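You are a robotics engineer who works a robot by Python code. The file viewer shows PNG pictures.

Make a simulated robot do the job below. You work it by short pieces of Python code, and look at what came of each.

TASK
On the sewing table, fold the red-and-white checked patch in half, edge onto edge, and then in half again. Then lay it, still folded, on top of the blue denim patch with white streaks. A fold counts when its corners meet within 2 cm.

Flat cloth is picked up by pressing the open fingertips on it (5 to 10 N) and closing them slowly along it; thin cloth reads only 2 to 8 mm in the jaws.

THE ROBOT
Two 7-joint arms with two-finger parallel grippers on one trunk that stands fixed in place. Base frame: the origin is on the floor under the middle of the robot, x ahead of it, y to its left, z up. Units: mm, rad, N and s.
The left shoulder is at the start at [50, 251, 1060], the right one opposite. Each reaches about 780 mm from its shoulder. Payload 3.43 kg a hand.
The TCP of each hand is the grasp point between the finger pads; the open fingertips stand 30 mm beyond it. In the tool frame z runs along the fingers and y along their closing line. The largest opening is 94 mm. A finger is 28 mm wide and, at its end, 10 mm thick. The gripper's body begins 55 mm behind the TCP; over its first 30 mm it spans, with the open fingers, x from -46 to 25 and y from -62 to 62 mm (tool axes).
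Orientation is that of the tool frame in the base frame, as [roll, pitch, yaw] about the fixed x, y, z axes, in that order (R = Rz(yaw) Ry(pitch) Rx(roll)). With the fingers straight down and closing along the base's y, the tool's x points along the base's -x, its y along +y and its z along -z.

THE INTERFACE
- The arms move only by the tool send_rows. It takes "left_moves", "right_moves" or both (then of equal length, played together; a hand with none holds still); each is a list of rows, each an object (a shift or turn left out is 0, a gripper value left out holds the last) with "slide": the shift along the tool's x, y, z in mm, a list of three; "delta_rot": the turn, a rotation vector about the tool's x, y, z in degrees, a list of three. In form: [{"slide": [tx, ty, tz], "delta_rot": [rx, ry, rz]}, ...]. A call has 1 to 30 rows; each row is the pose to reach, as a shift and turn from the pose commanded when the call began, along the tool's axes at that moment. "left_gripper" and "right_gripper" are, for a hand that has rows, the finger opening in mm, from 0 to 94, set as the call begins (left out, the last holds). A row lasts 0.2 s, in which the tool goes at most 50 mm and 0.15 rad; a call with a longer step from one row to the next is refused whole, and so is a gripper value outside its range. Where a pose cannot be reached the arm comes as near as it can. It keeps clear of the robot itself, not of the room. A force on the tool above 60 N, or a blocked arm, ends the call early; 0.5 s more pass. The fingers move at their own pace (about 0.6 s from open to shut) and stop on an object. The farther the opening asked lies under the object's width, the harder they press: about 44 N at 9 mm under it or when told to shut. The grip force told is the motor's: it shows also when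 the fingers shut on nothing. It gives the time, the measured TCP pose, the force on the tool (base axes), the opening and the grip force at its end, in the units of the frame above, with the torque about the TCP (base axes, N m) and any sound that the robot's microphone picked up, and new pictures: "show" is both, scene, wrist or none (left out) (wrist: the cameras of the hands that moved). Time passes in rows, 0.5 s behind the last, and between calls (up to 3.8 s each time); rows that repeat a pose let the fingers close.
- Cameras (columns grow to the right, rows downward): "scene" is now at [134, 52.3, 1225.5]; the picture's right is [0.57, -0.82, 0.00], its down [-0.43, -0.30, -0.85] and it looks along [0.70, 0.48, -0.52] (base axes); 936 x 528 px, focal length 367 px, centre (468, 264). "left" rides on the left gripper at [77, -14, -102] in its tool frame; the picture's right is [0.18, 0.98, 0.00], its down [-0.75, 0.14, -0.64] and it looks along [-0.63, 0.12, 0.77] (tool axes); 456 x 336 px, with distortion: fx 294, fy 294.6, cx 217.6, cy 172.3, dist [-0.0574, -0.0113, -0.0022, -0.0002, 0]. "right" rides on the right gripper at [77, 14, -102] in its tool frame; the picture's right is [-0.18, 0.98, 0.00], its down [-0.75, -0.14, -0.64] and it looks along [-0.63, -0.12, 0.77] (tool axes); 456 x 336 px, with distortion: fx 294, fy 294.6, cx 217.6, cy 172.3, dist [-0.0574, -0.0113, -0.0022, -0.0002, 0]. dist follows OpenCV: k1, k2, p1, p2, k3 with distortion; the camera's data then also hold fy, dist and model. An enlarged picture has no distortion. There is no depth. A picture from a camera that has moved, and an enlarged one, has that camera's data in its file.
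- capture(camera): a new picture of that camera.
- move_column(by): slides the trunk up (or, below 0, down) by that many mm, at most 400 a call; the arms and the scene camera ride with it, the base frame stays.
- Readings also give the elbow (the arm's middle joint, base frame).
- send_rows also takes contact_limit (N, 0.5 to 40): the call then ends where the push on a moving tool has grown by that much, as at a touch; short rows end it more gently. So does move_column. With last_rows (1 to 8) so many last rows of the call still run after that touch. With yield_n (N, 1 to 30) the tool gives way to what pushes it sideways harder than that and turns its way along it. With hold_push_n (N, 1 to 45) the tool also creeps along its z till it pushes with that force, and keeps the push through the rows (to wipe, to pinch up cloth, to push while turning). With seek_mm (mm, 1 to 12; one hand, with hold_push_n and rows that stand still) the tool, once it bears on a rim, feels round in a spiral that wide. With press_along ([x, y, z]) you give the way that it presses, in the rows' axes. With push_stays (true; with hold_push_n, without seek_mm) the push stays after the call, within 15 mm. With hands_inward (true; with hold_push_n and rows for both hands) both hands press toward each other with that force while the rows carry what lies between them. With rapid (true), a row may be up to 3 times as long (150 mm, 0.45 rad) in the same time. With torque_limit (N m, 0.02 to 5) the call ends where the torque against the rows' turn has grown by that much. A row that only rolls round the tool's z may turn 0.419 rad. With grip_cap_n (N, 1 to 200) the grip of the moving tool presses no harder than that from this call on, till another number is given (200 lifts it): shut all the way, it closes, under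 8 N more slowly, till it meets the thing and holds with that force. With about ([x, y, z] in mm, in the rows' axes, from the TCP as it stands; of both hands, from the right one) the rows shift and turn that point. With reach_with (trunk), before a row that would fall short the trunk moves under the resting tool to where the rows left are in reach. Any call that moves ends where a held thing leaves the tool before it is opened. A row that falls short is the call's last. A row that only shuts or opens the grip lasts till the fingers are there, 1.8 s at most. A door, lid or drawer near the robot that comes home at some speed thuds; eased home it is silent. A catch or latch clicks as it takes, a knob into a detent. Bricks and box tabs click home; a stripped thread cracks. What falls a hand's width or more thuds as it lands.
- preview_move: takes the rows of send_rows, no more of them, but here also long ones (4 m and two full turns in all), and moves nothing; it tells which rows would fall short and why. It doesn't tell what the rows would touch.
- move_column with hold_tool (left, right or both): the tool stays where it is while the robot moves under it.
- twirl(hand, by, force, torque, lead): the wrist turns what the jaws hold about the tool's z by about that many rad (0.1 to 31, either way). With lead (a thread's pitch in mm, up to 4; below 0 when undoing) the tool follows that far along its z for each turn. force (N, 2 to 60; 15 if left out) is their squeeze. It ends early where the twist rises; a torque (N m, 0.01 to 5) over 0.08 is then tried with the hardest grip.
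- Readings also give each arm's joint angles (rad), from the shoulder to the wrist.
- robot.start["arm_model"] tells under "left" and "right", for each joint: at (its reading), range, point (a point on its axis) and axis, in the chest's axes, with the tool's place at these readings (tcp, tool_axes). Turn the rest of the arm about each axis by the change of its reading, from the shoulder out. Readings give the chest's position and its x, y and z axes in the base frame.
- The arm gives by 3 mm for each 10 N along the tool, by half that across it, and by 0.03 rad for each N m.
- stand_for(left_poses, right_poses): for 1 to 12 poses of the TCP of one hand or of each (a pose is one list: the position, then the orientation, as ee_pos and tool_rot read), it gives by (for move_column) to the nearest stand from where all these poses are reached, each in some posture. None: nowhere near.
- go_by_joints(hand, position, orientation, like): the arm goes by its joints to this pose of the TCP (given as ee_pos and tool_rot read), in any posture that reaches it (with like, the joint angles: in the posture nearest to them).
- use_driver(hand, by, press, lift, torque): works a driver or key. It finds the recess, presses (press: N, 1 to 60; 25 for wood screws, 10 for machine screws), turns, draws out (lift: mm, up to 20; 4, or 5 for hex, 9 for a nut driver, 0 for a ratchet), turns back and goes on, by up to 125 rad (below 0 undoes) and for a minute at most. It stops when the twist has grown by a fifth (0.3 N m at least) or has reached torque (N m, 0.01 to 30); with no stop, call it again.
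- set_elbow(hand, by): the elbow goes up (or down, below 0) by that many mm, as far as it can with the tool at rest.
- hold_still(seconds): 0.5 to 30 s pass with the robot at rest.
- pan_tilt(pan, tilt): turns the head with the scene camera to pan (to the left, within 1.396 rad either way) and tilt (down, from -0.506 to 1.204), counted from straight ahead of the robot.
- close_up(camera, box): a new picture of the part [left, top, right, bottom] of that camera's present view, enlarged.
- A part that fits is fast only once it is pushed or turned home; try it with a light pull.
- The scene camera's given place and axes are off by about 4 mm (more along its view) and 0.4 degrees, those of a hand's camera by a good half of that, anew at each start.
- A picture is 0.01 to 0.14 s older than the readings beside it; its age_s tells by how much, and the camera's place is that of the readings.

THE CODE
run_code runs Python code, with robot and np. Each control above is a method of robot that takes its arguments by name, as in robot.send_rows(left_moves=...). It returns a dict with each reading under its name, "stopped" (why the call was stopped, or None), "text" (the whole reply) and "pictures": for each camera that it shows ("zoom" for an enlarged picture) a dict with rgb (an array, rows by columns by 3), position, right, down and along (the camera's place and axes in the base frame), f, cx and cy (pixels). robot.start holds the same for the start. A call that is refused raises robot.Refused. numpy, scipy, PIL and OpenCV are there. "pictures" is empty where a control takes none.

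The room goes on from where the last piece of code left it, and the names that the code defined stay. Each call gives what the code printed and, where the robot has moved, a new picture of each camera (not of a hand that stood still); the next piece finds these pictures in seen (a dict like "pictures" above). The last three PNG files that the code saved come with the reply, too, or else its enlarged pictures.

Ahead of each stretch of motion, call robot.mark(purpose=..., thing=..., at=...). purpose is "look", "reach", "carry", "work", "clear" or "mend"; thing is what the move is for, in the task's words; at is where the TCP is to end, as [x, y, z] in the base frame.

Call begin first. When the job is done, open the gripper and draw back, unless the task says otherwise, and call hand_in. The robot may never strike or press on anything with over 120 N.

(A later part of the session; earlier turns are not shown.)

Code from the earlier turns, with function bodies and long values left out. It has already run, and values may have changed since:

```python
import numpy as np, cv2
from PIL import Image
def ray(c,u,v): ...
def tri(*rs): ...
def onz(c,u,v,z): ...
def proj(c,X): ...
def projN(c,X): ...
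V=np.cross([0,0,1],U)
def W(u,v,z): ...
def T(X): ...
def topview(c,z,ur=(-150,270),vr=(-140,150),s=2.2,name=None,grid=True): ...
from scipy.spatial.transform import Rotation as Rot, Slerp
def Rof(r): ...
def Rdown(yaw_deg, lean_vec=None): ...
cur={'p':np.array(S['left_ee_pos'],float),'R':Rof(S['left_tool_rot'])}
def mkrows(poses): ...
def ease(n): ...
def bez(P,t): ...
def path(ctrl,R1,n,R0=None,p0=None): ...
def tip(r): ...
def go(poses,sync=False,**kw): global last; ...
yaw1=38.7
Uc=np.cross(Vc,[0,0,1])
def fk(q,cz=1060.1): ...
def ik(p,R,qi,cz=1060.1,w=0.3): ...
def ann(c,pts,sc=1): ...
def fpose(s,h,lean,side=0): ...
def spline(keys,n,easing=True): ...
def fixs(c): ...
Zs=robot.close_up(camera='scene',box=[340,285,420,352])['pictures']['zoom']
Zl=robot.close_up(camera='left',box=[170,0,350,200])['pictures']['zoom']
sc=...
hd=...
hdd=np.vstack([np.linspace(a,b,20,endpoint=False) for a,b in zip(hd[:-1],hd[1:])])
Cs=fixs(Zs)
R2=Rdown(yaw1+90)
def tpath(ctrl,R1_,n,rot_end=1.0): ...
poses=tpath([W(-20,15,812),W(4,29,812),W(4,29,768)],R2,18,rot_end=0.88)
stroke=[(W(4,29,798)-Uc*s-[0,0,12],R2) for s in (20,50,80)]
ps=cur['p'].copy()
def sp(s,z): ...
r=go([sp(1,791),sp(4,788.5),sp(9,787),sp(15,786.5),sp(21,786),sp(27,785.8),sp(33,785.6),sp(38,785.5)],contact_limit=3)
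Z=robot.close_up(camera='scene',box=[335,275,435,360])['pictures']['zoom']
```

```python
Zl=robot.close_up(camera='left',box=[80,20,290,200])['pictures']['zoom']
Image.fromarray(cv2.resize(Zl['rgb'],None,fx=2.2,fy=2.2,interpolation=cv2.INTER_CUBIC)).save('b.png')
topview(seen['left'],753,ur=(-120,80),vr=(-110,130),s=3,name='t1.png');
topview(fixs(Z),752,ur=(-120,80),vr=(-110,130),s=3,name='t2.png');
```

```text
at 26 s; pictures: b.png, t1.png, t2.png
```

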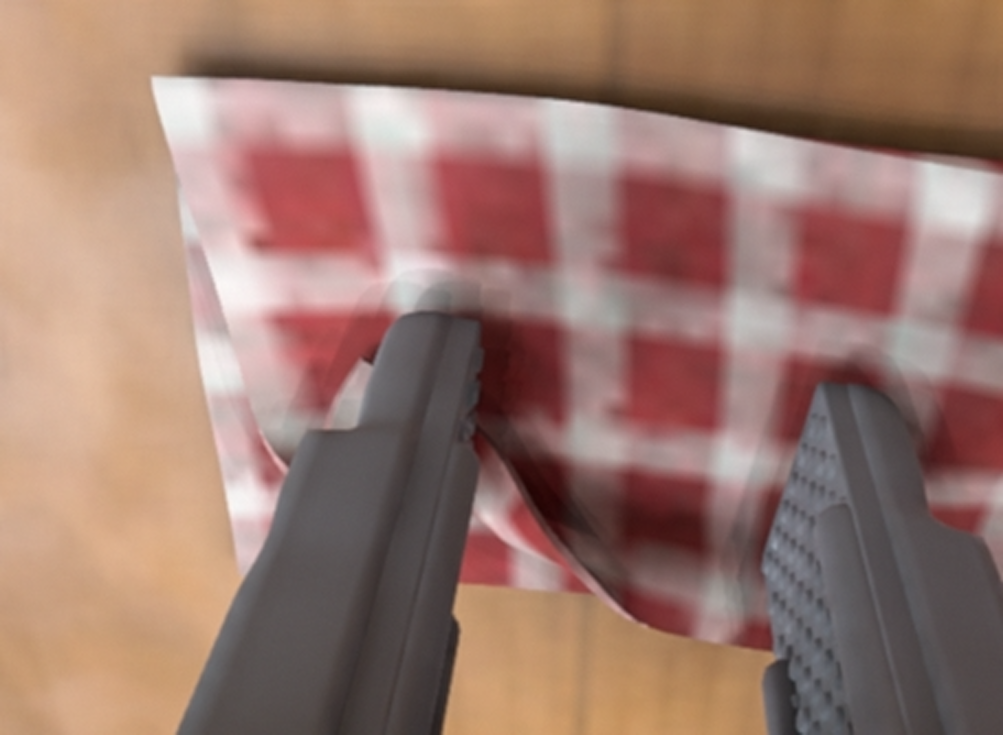

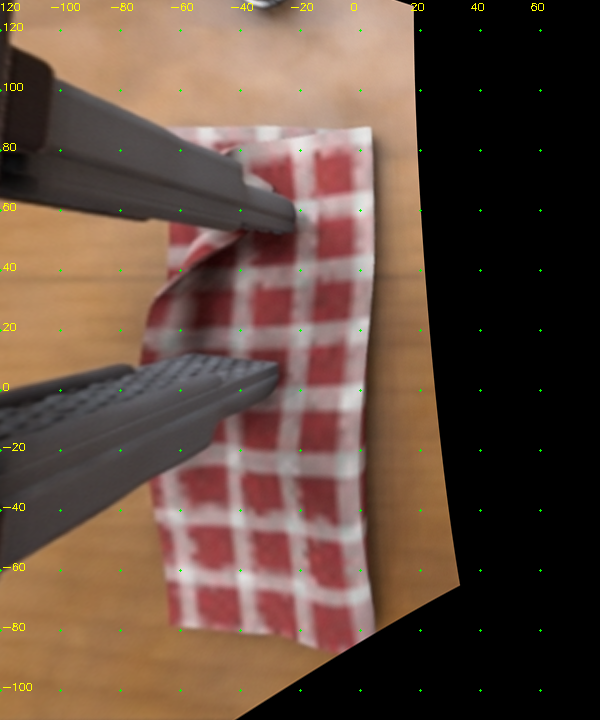

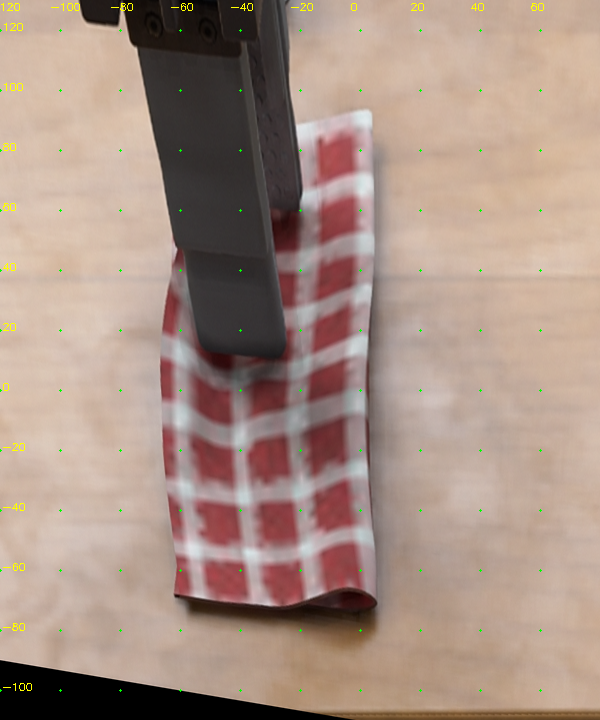

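```python
p=cur['p']
poses=path([p-Uc*22+[0,0,2],p-Uc*30+[0,0,30],W(-30,62,822)],R2,9)
r=go(poses)
Z=robot.close_up(camera='scene',box=[335,275,435,360])['pictures']['zoom']
topview(seen['left'],753,ur=(-120,80),vr=(-110,130),s=3,name='t1.png');
topview(fixs(Z),752,ur=(-120,80),vr=(-110,130),s=3,name='t2.png');Image.fromarray(Z['rgb']).save('a.png')
```

```text
stopped None t 28.1 tcp [522.5 564.1 823.1] tipT [-29.96  60.91 793.1 ] F [-0.3, -0.1, 0.0] Tq [0.0, 0.0, 0.0] gap 39.6 gf 0.0 q [1.309, 0.869, -1.124, 0.628, -1.866, 1.578, -1.182] elbow [250.7, 464.1, 1016.3] chest [-0.5, -0.0, 1061.4]
at 28 s; pictures: scene, left, t1.png, t2.png, a.png
```

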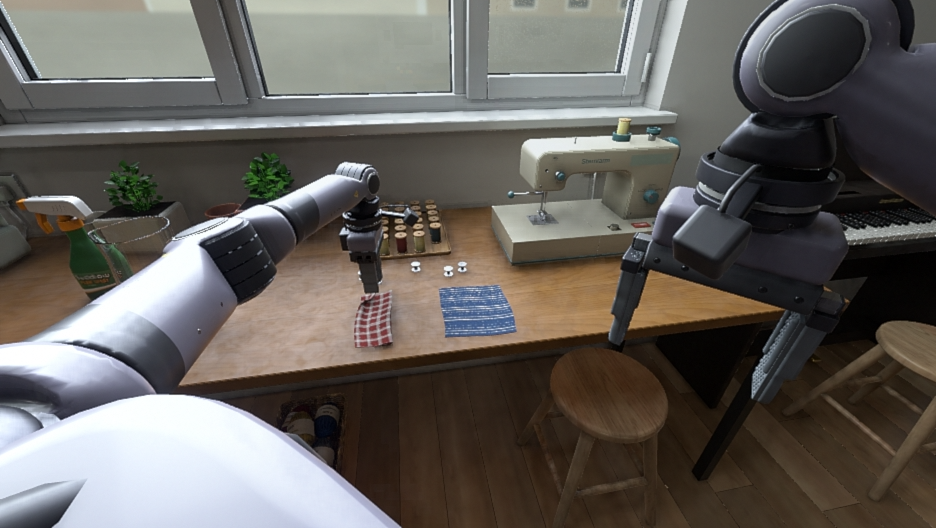

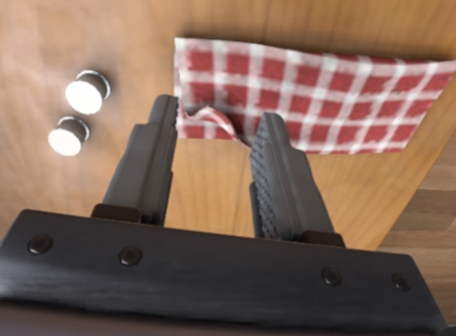

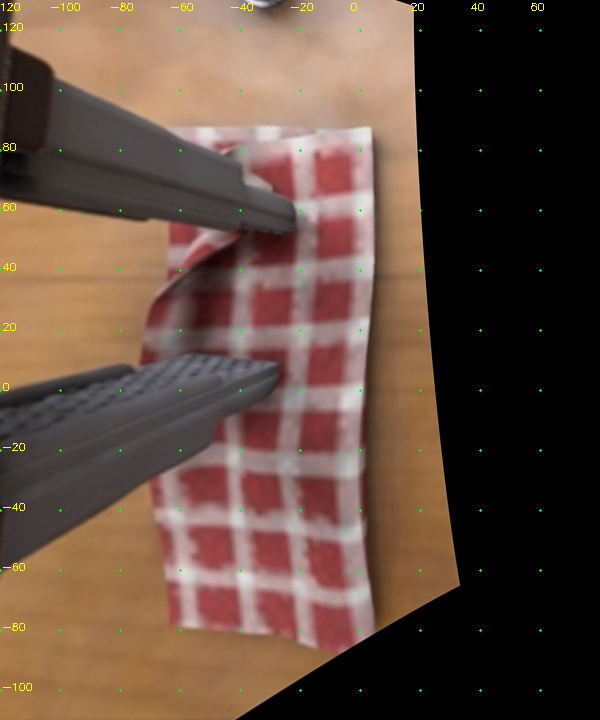

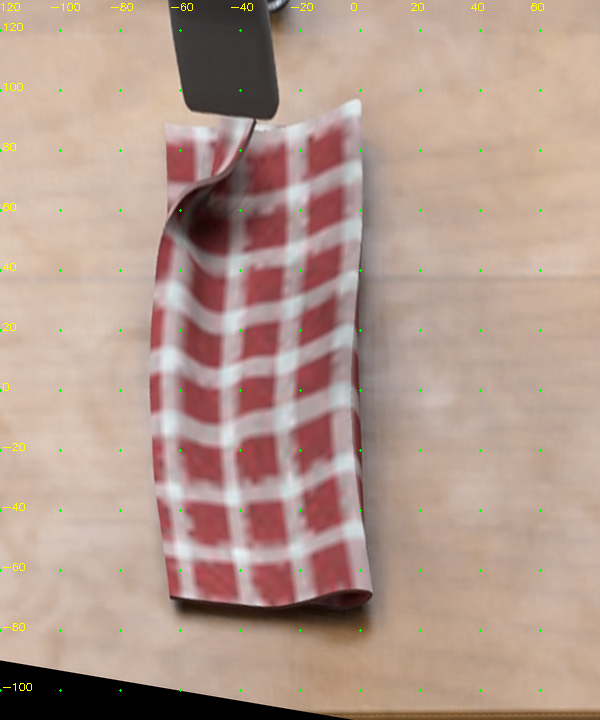

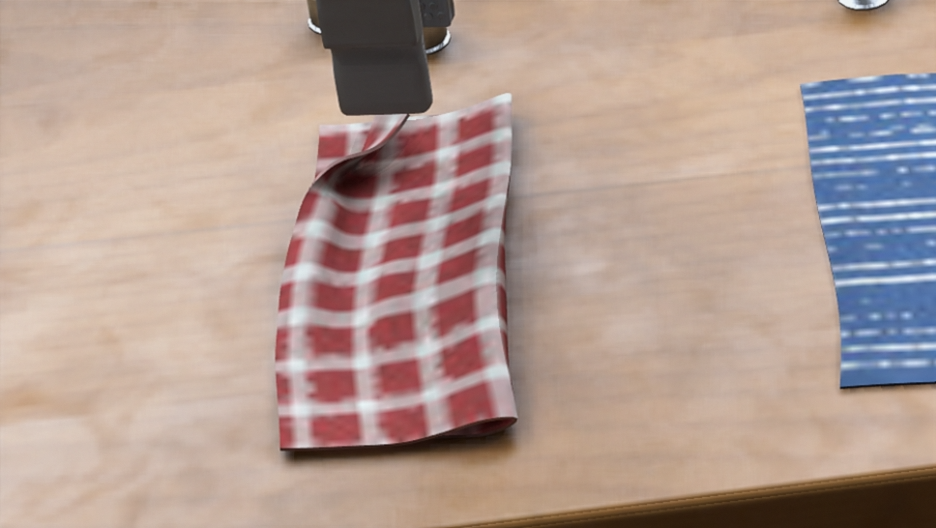

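```python
Zs=robot.close_up(camera='scene',box=[340,280,420,352])['pictures']['zoom']
Zl=robot.close_up(camera='left',box=[150,20,310,170])['pictures']['zoom']
Image.fromarray(cv2.resize(Zs['rgb'],None,fx=1.5,fy=1.5,interpolation=cv2.INTER_CUBIC)).save('a.png')
Image.fromarray(cv2.resize(Zl['rgb'],None,fx=2.5,fy=2.5,interpolation=cv2.INTER_CUBIC)).save('b.png')
topview(seen['left'],753,ur=(-120,80),vr=(-110,130),s=3,name='t1.png');
```

```text
at 28 s; pictures: a.png, b.png, t1.png
```

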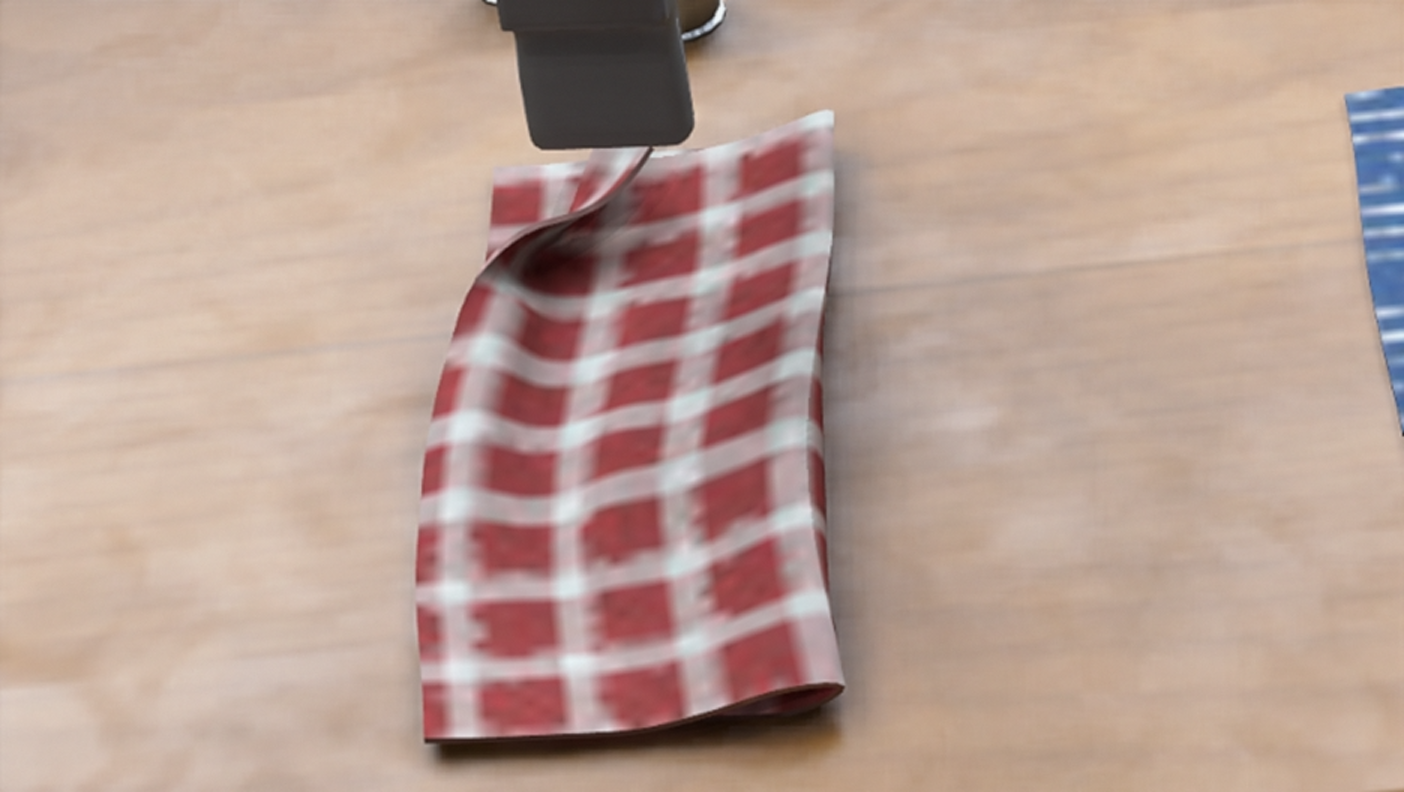

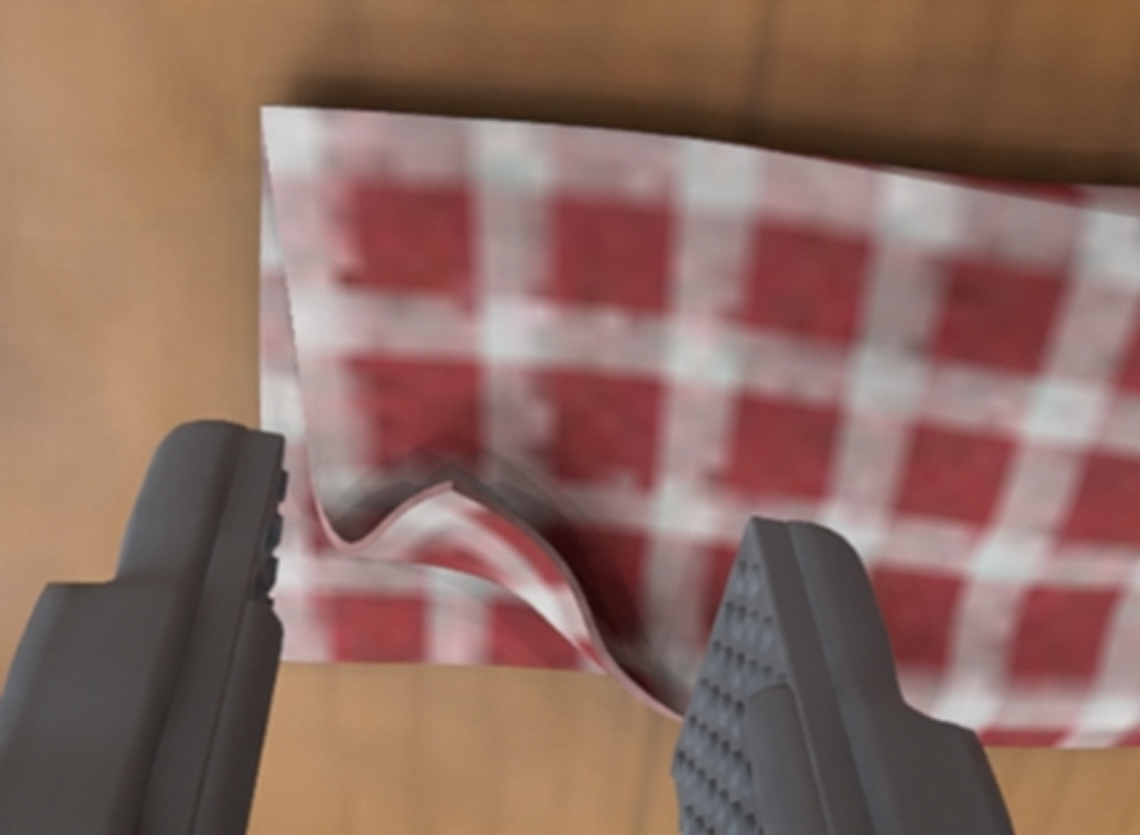

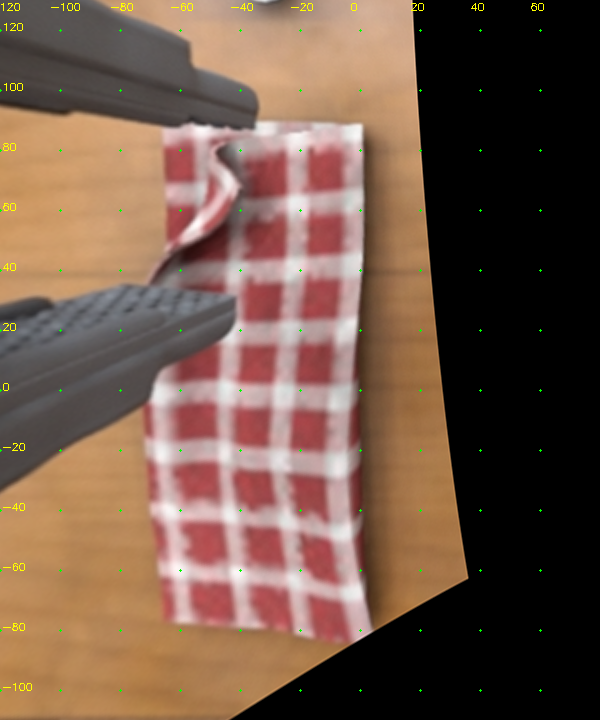

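```python
print('corner',T(tri(ray(fixs(Zs),655/1.5,146/1.5),ray(Zl,452/2.5,483/2.5))[0]),'crease far',T(tri(ray(fixs(Zs),832/1.5,111/1.5),ray(Zl,262/2.5,107/2.5))[0]))
cur['p']=np.array(r['left_ee_pos'],float)
robot.mark(purpose='mend',thing='curled-back corner of the red-and-white checked patch',at=W(-74,50,786).tolist())
K=[T(cur['p']),(-16,52,812),(-12,47,797),(-20,46,791.5),(-38,47,789.5),(-55,49,786.5),(-70,50,785),(-76,50,785.5)]
poses=[(W(*k),R2) for k in spline(K,16)]
r=go(poses,left_gripper=32)
Z=robot.close_up(camera='scene',box=[335,275,435,360])['pictures']['zoom']
Zl=robot.close_up(camera='left',box=[80,0,340,200])['pictures']['zoom']
```

```text
corner [-31.26  67.02 768.93] crease far [  1.15  88.06 757.69]
stopped None t 31.6 tcp [483.3 589.  785.2] tipT [-75.31  50.39 755.2 ] F [-1.1, -0.7, -0.3] Tq [-0.06, 0.02, 0.01] gap 31.5 gf 0.0 q [1.162, 1.012, -1.105, 0.782, -1.801, 1.501, -1.168] elbow [210.0, 495.8, 999.8] chest [-0.5, -0.0, 1061.4]
at 32 s; pictures: scene, left, 057_zoom.png, 058_zoom.png
```

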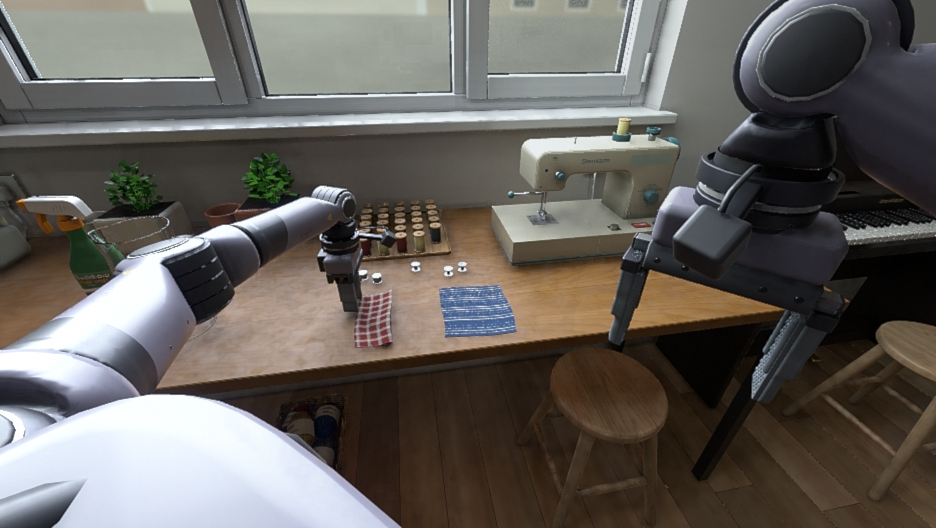

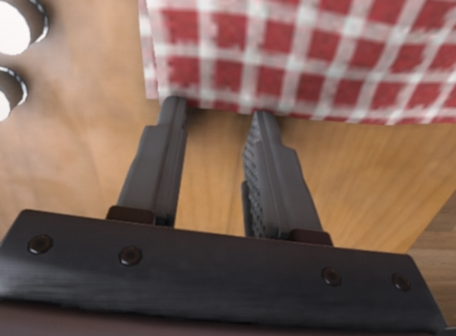

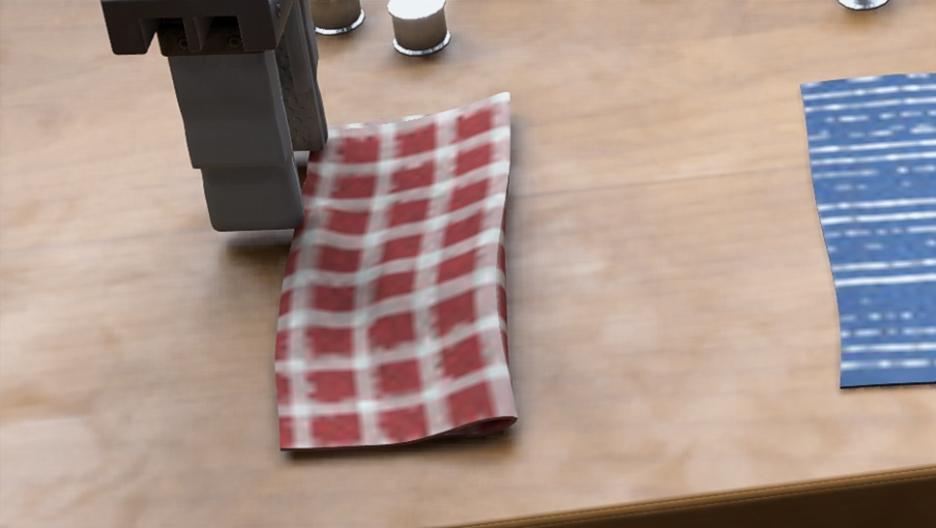

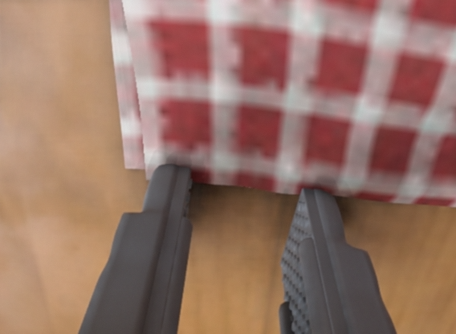

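```python
cur['p']=np.array(r['left_ee_pos'],float)
yaw2=135.0;R2=Rdown(yaw2)
robot.mark(purpose='reach',thing='far end of the folded red-and-white checked patch',at=W(-33,64,782).tolist())
poses=path([W(-76,51,812),W(-40,63,816),W(-33,64,798)],R2,8)
r=go(poses)
Zl=robot.close_up(camera='left',box=[110,0,370,200])['pictures']['zoom']
Z=robot.close_up(camera='scene',box=[335,275,435,360])['pictures']['zoom']
Image.fromarray(cv2.resize(Zl['rgb'],None,fx=2,fy=2,interpolation=cv2.INTER_CUBIC)).save('b.png')
topview(r['pictures']['left'] if 'left' in r['pictures'] else robot.capture(camera='left')['pictures']['left'],753,ur=(-120,80),vr=(-110,130),s=3,name='t1.png');
topview(fixs(Z),752,ur=(-120,80),vr=(-110,130),s=3,name='t2.png');
```

```text
stopped None t 33.6 tcp [522.1 569.1 797.5] tipT [-33.77  64.1  767.5 ] F [0.2, -0.1, -0.1] Tq [-0.01, 0.0, -0.01] gap 31.5 gf 0.2 q [1.276, 0.836, -1.124, 0.552, -1.864, 1.522, -1.11] elbow [256.5, 459.9, 1008.1] chest [-0.4, -0.1, 1061.4]
at 34 s; pictures: scene, left, b.png, t1.png, t2.png
```

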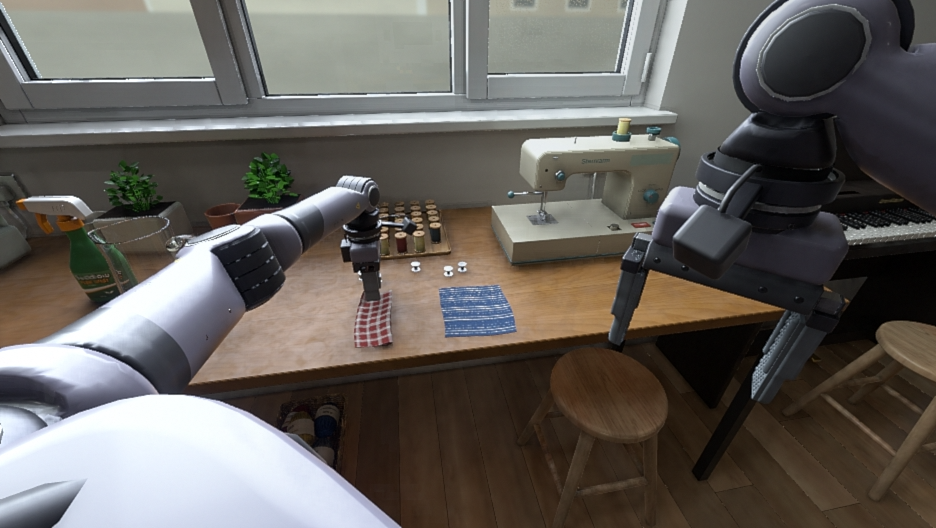

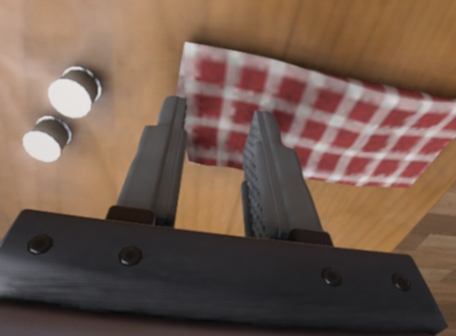

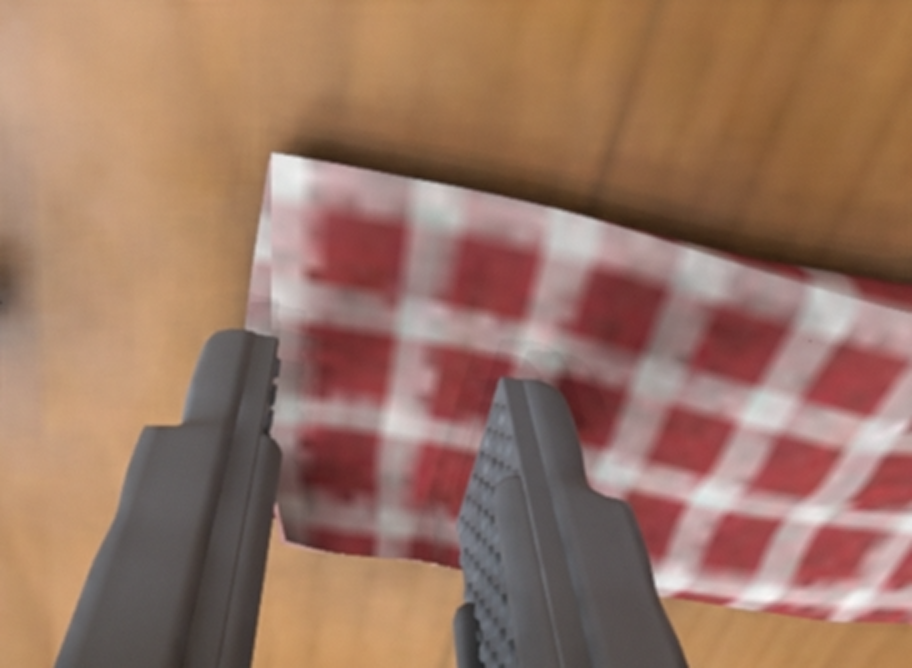

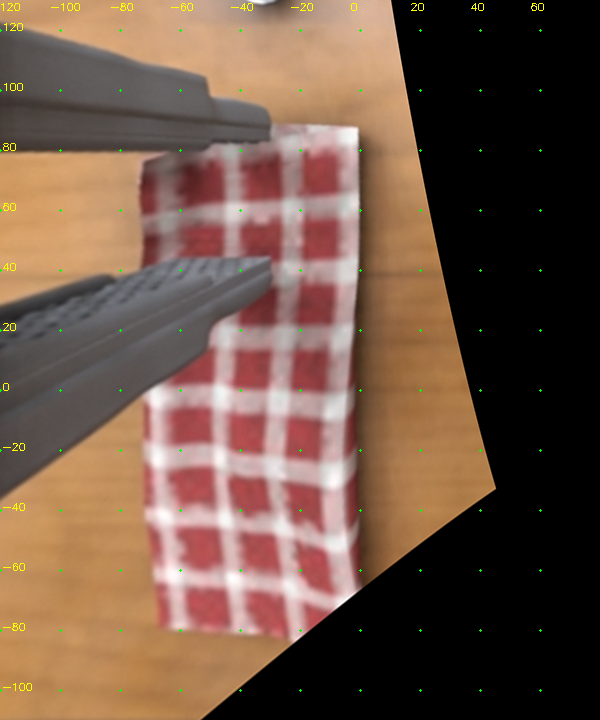

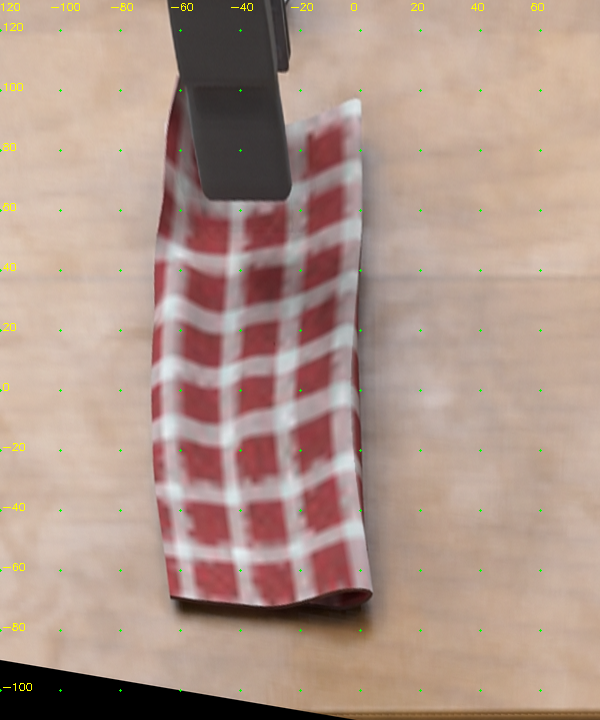

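```python
cur['p']=np.array(r['left_ee_pos'],float)
robot.mark(purpose='reach',thing='far end of the folded red-and-white checked patch',at=W(-47,61.5,782).tolist())
K=[(-37,63.5,796),(-41,62.5,794),(-45,62,791),(-47,61.5,788),(-47,61.5,785.5),(-47,61.5,783),(-47,61.5,780.5),(-47,61.5,778),(-47,61.5,775.5)]
r=go([(W(*k),R2) for k in K],contact_limit=3)
r=go([(cur['p'],R2)]*4,hold_push_n=8,sync=True)
Z=robot.close_up(camera='scene',box=[335,275,435,360])['pictures']['zoom']
Zl=robot.close_up(camera='left',box=[110,0,370,200])['pictures']['zoom']
Image.fromarray(cv2.resize(Zl['rgb'],None,fx=2,fy=2,interpolation=cv2.INTER_CUBIC)).save('b.png');Image.fromarray(Z['rgb']).save('a.png')
```

```text
stopped stopped in row 9 (left hand): the force on the tool changed by as much as was asked; the commanded pose now lies on the row's line, as far along as the tool got t 35.8 tcp [511.5 576.  782.9] tipT [-46.12  61.43 752.9 ] F [0.1, 0.3, 0.8] Tq [0.05, 0.0, -0.01] gap 31.5 gf 0.1 q [1.225, 0.878, -1.117, 0.6, -1.845, 1.494, -1.105] elbow [244.3, 468.2, 999.2] chest [-0.6, -0.1, 1061.3]
stopped None t 36.8 tcp [510.8 576.  783.7] tipT [-46.67  60.99 753.7 ] F [-1.1, 0.7, 7.3] Tq [0.04, 0.09, 0.03] gap 31.5 gf 0.1 q [1.223, 0.874, -1.117, 0.593, -1.845, 1.489, -1.108] elbow [246.7, 468.1, 1000.5] chest [0.2, -1.0, 1060.7]
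at 37 s; pictures: scene, left, b.png, a.png
```

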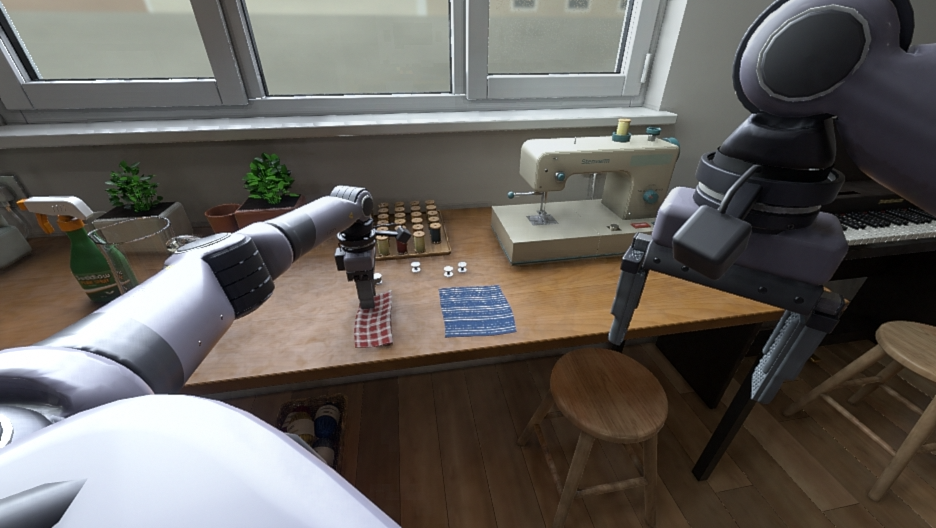

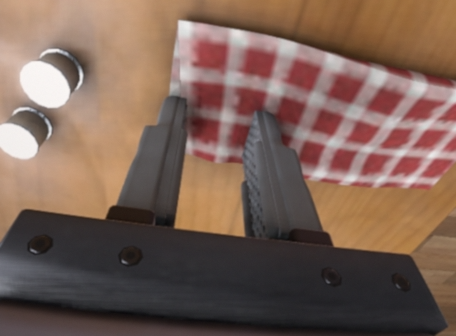

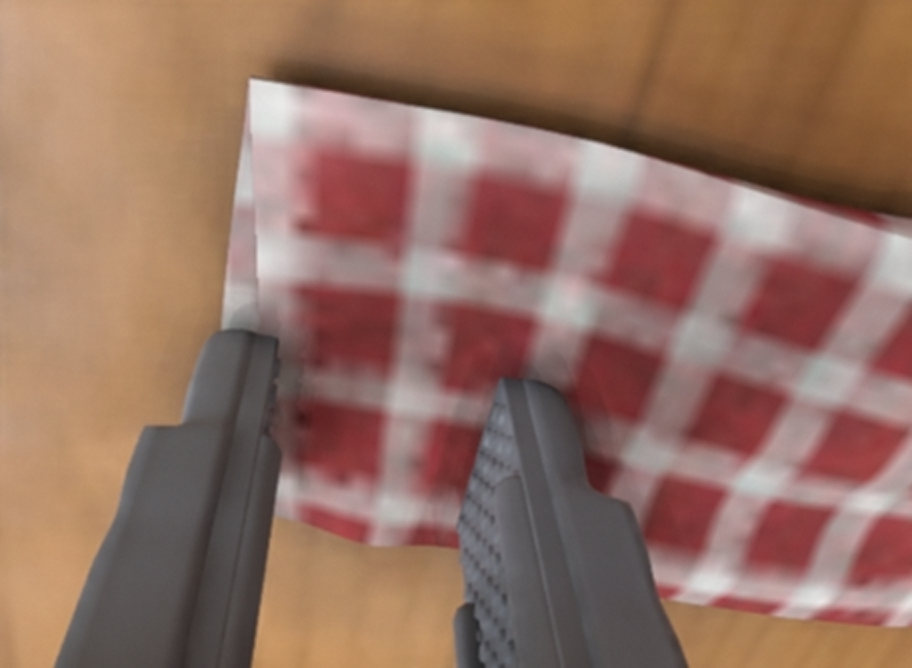

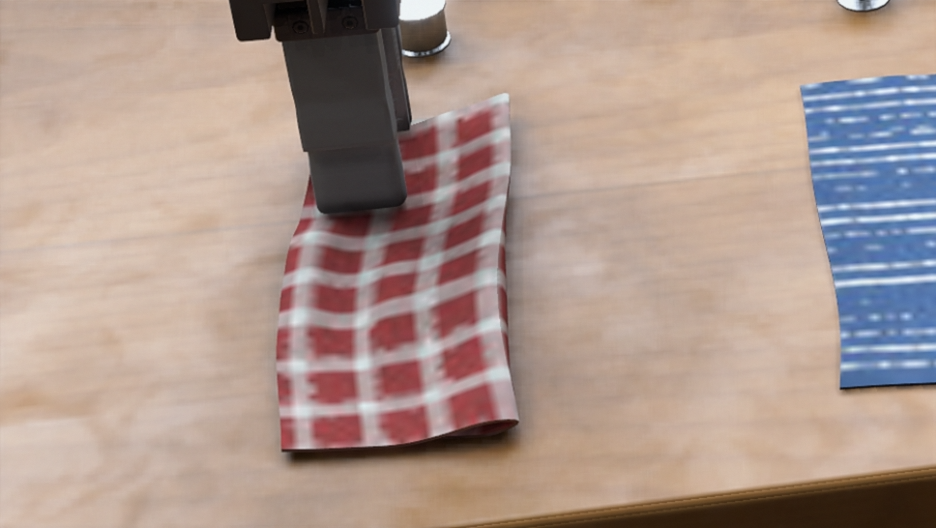

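```python
r=go([(cur['p'],R2)]*9,hold_push_n=8,left_gripper=0,grip_cap_n=7.5,sync=True)
Z=robot.close_up(camera='scene',box=[335,275,435,360])['pictures']['zoom']
Zl=robot.close_up(camera='left',box=[110,0,370,200])['pictures']['zoom']
Image.fromarray(cv2.resize(Zl['rgb'],None,fx=2,fy=2,interpolation=cv2.INTER_CUBIC)).save('b.png');Image.fromarray(Z['rgb']).save('a.png')
```

```text
stopped None t 41.2 tcp [511.2 575.5 783.7] tipT [-46.03  60.93 753.7 ] F [0.3, -0.5, 8.4] Tq [-0.03, 0.03, 0.03] gap 2.6 gf 10.2 q [1.223, 0.874, -1.119, 0.595, -1.845, 1.489, -1.107] elbow [246.7, 468.1, 1000.5] chest [0.2, -1.0, 1060.7]
at 41 s; pictures: scene, left, b.png, a.png
```

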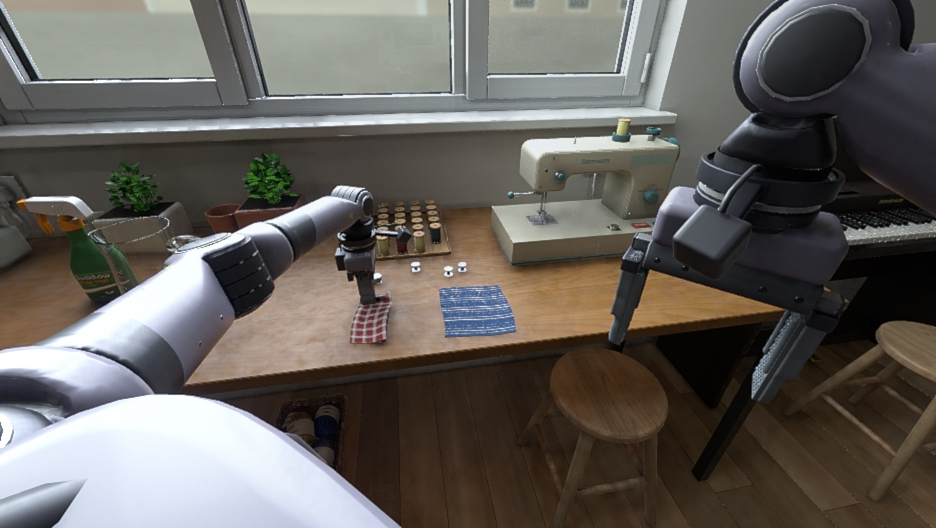

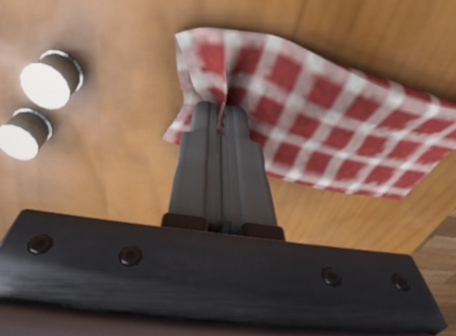

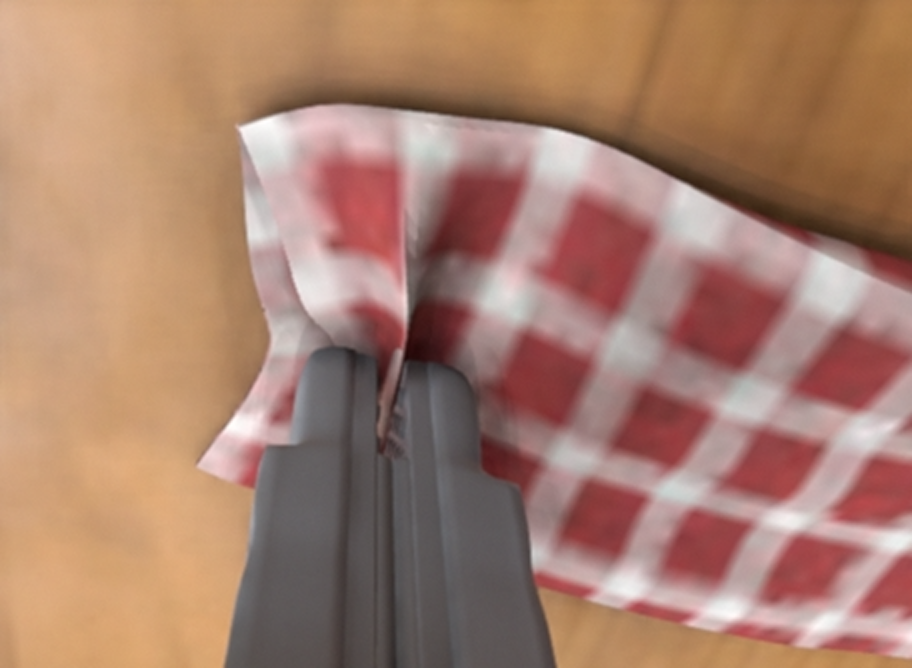

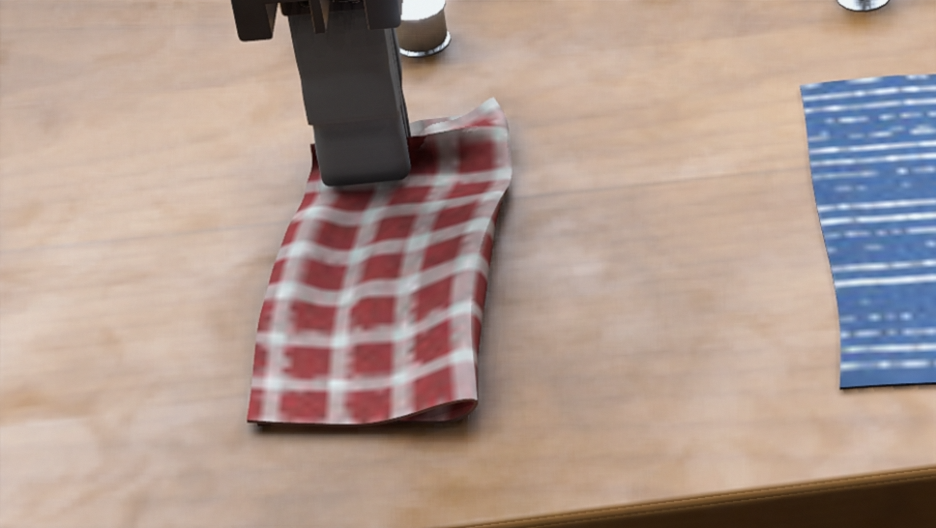

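```python
Zl=robot.close_up(camera='left',box=[150,15,290,165])['pictures']['zoom']
im=cv2.resize(Zl['rgb'],None,fx=2.5,fy=2.5,interpolation=cv2.INTER_CUBIC)
Image.fromarray((255*(im/255.)**0.7).astype('u1')).save('b.png')
topview(seen['left'],753,ur=(-120,80),vr=(-110,130),s=3,name='t1.png');
Zs=robot.close_up(camera='scene',box=[340,285,410,352])['pictures']['zoom']
im=cv2.resize(Zs['rgb'],None,fx=1.5,fy=1.5,interpolation=cv2.INTER_CUBIC)
Image.fromarray((255*(im/255.)**0.7).astype('u1')).save('a.png')
```

```text
at 41 s; pictures: b.png, t1.png, a.png
```

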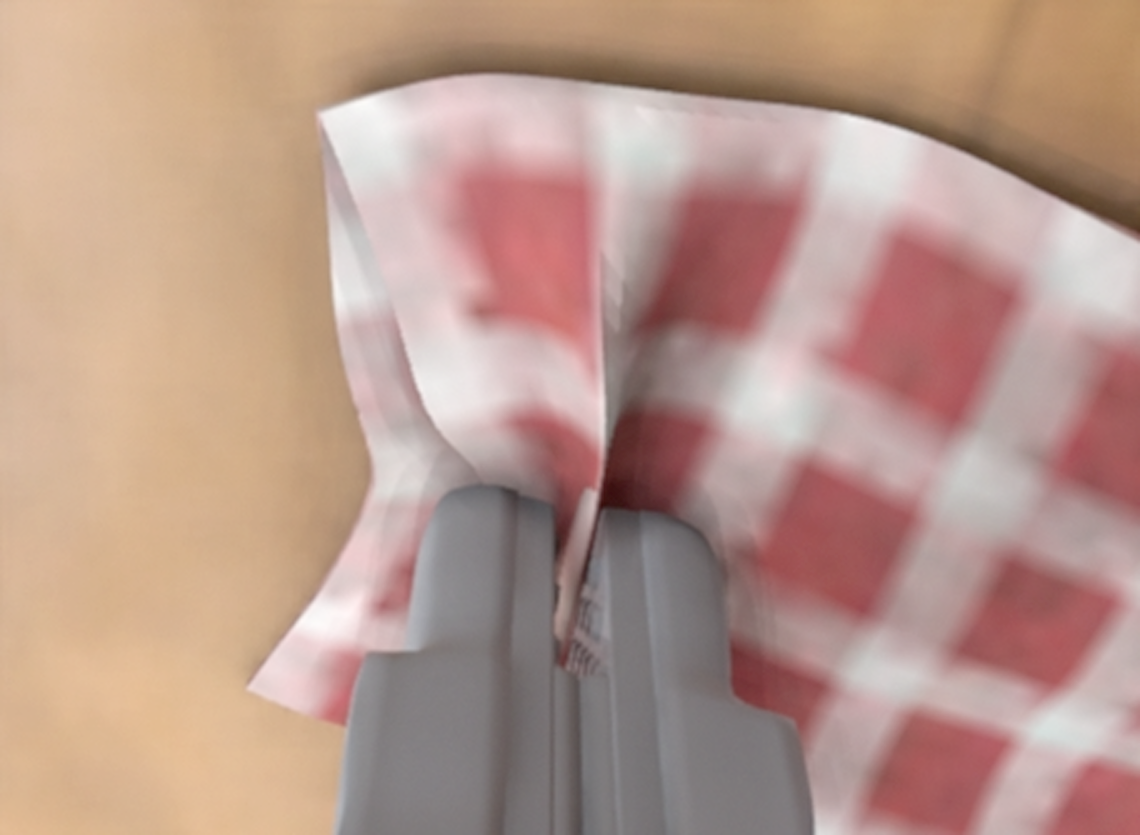

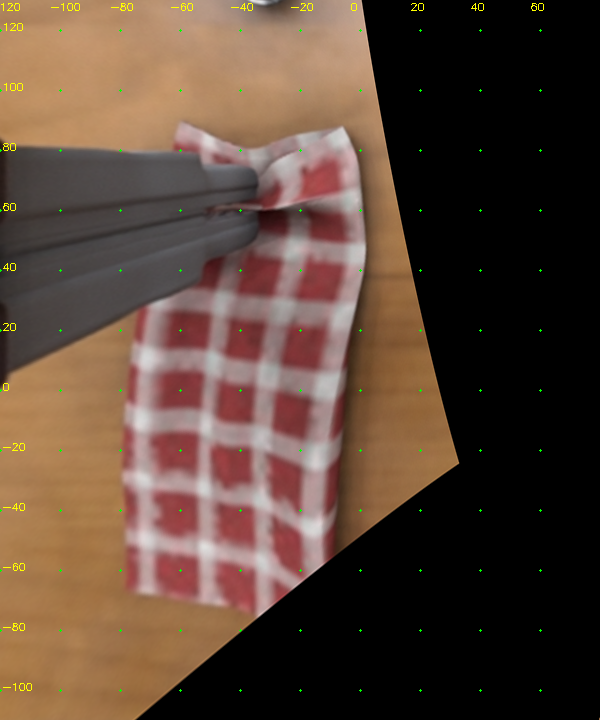

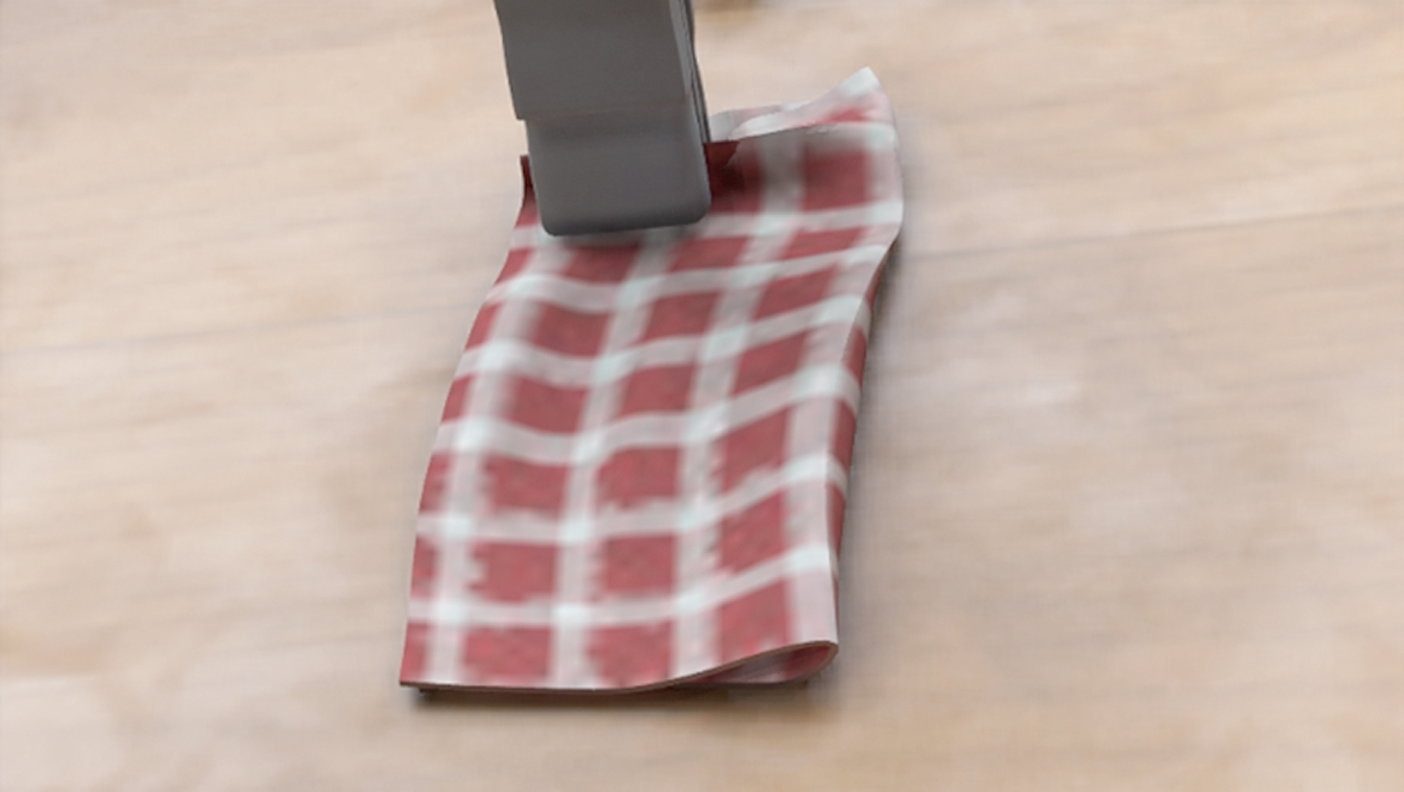

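```python
t2=tip(r).copy();t2[2]=752
cur['p']=np.array(r['left_ee_pos'],float)-[0,0,3.5]
a=np.radians(44.5-5);V2=np.array([np.cos(a),np.sin(a),0]);U2=np.cross(V2,[0,0,1])
def f2(s,h,lean,dyaw=0,side=0):
    R=Rdown(yaw2+dyaw,None);ax=np.cross(Rot.from_euler('z',dyaw,degrees=True).apply(V),[0,0,1])
    R=Rot.from_rotvec(np.radians(lean)*ax).as_matrix()@R
    return (t2-s*V2+side*U2+np.array([0,0,h])-R[:,2]*30,R)
full=[f2(*k) for k in spline([(0,2,0),(5,19,5),(22,44,18),(50,53,32),(72,46,41),(87,31,45),(93,20,45)],20)]
print(robot.preview_move(left_moves=mkrows(full))['text'],full[-1][1][:,2])
robot.mark(purpose='work',thing='second fold of the red-and-white checked patch',at=full[-1][0].tolist())
r=go([f2(*k) for k in spline([(0,1,0),(2,12,2),(8,26,8)],5)],grip_cap_n=15)
Z=robot.close_up(camera='scene',box=[335,275,435,360])['pictures']['zoom']
Zl=robot.close_up(camera='left',box=[110,0,370,200])['pictures']['zoom']
Image.fromarray(cv2.resize(Zl['rgb'],None,fx=2,fy=2,interpolation=cv2.INTER_CUBIC)).save('b.png');Image.fromarray(Z['rgb']).save('a.png')
```

```text
every row is in reach [ 0.5   0.5  -0.71]
stopped None t 42.5 tcp [502.3 568.7 804.9] tipT [-47.54  53.91 775.19] F [0.0, -0.3, 0.1] Tq [-0.05, -0.01, 0.0] gap 2.3 gf 12.7 q [1.155, 1.068, -1.114, 1.018, -1.874, 1.438, -0.874] elbow [200.9, 501.9, 1006.9] chest [0.3, -0.1, 1061.0]
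at 43 s; pictures: scene, left, b.png, a.png
```

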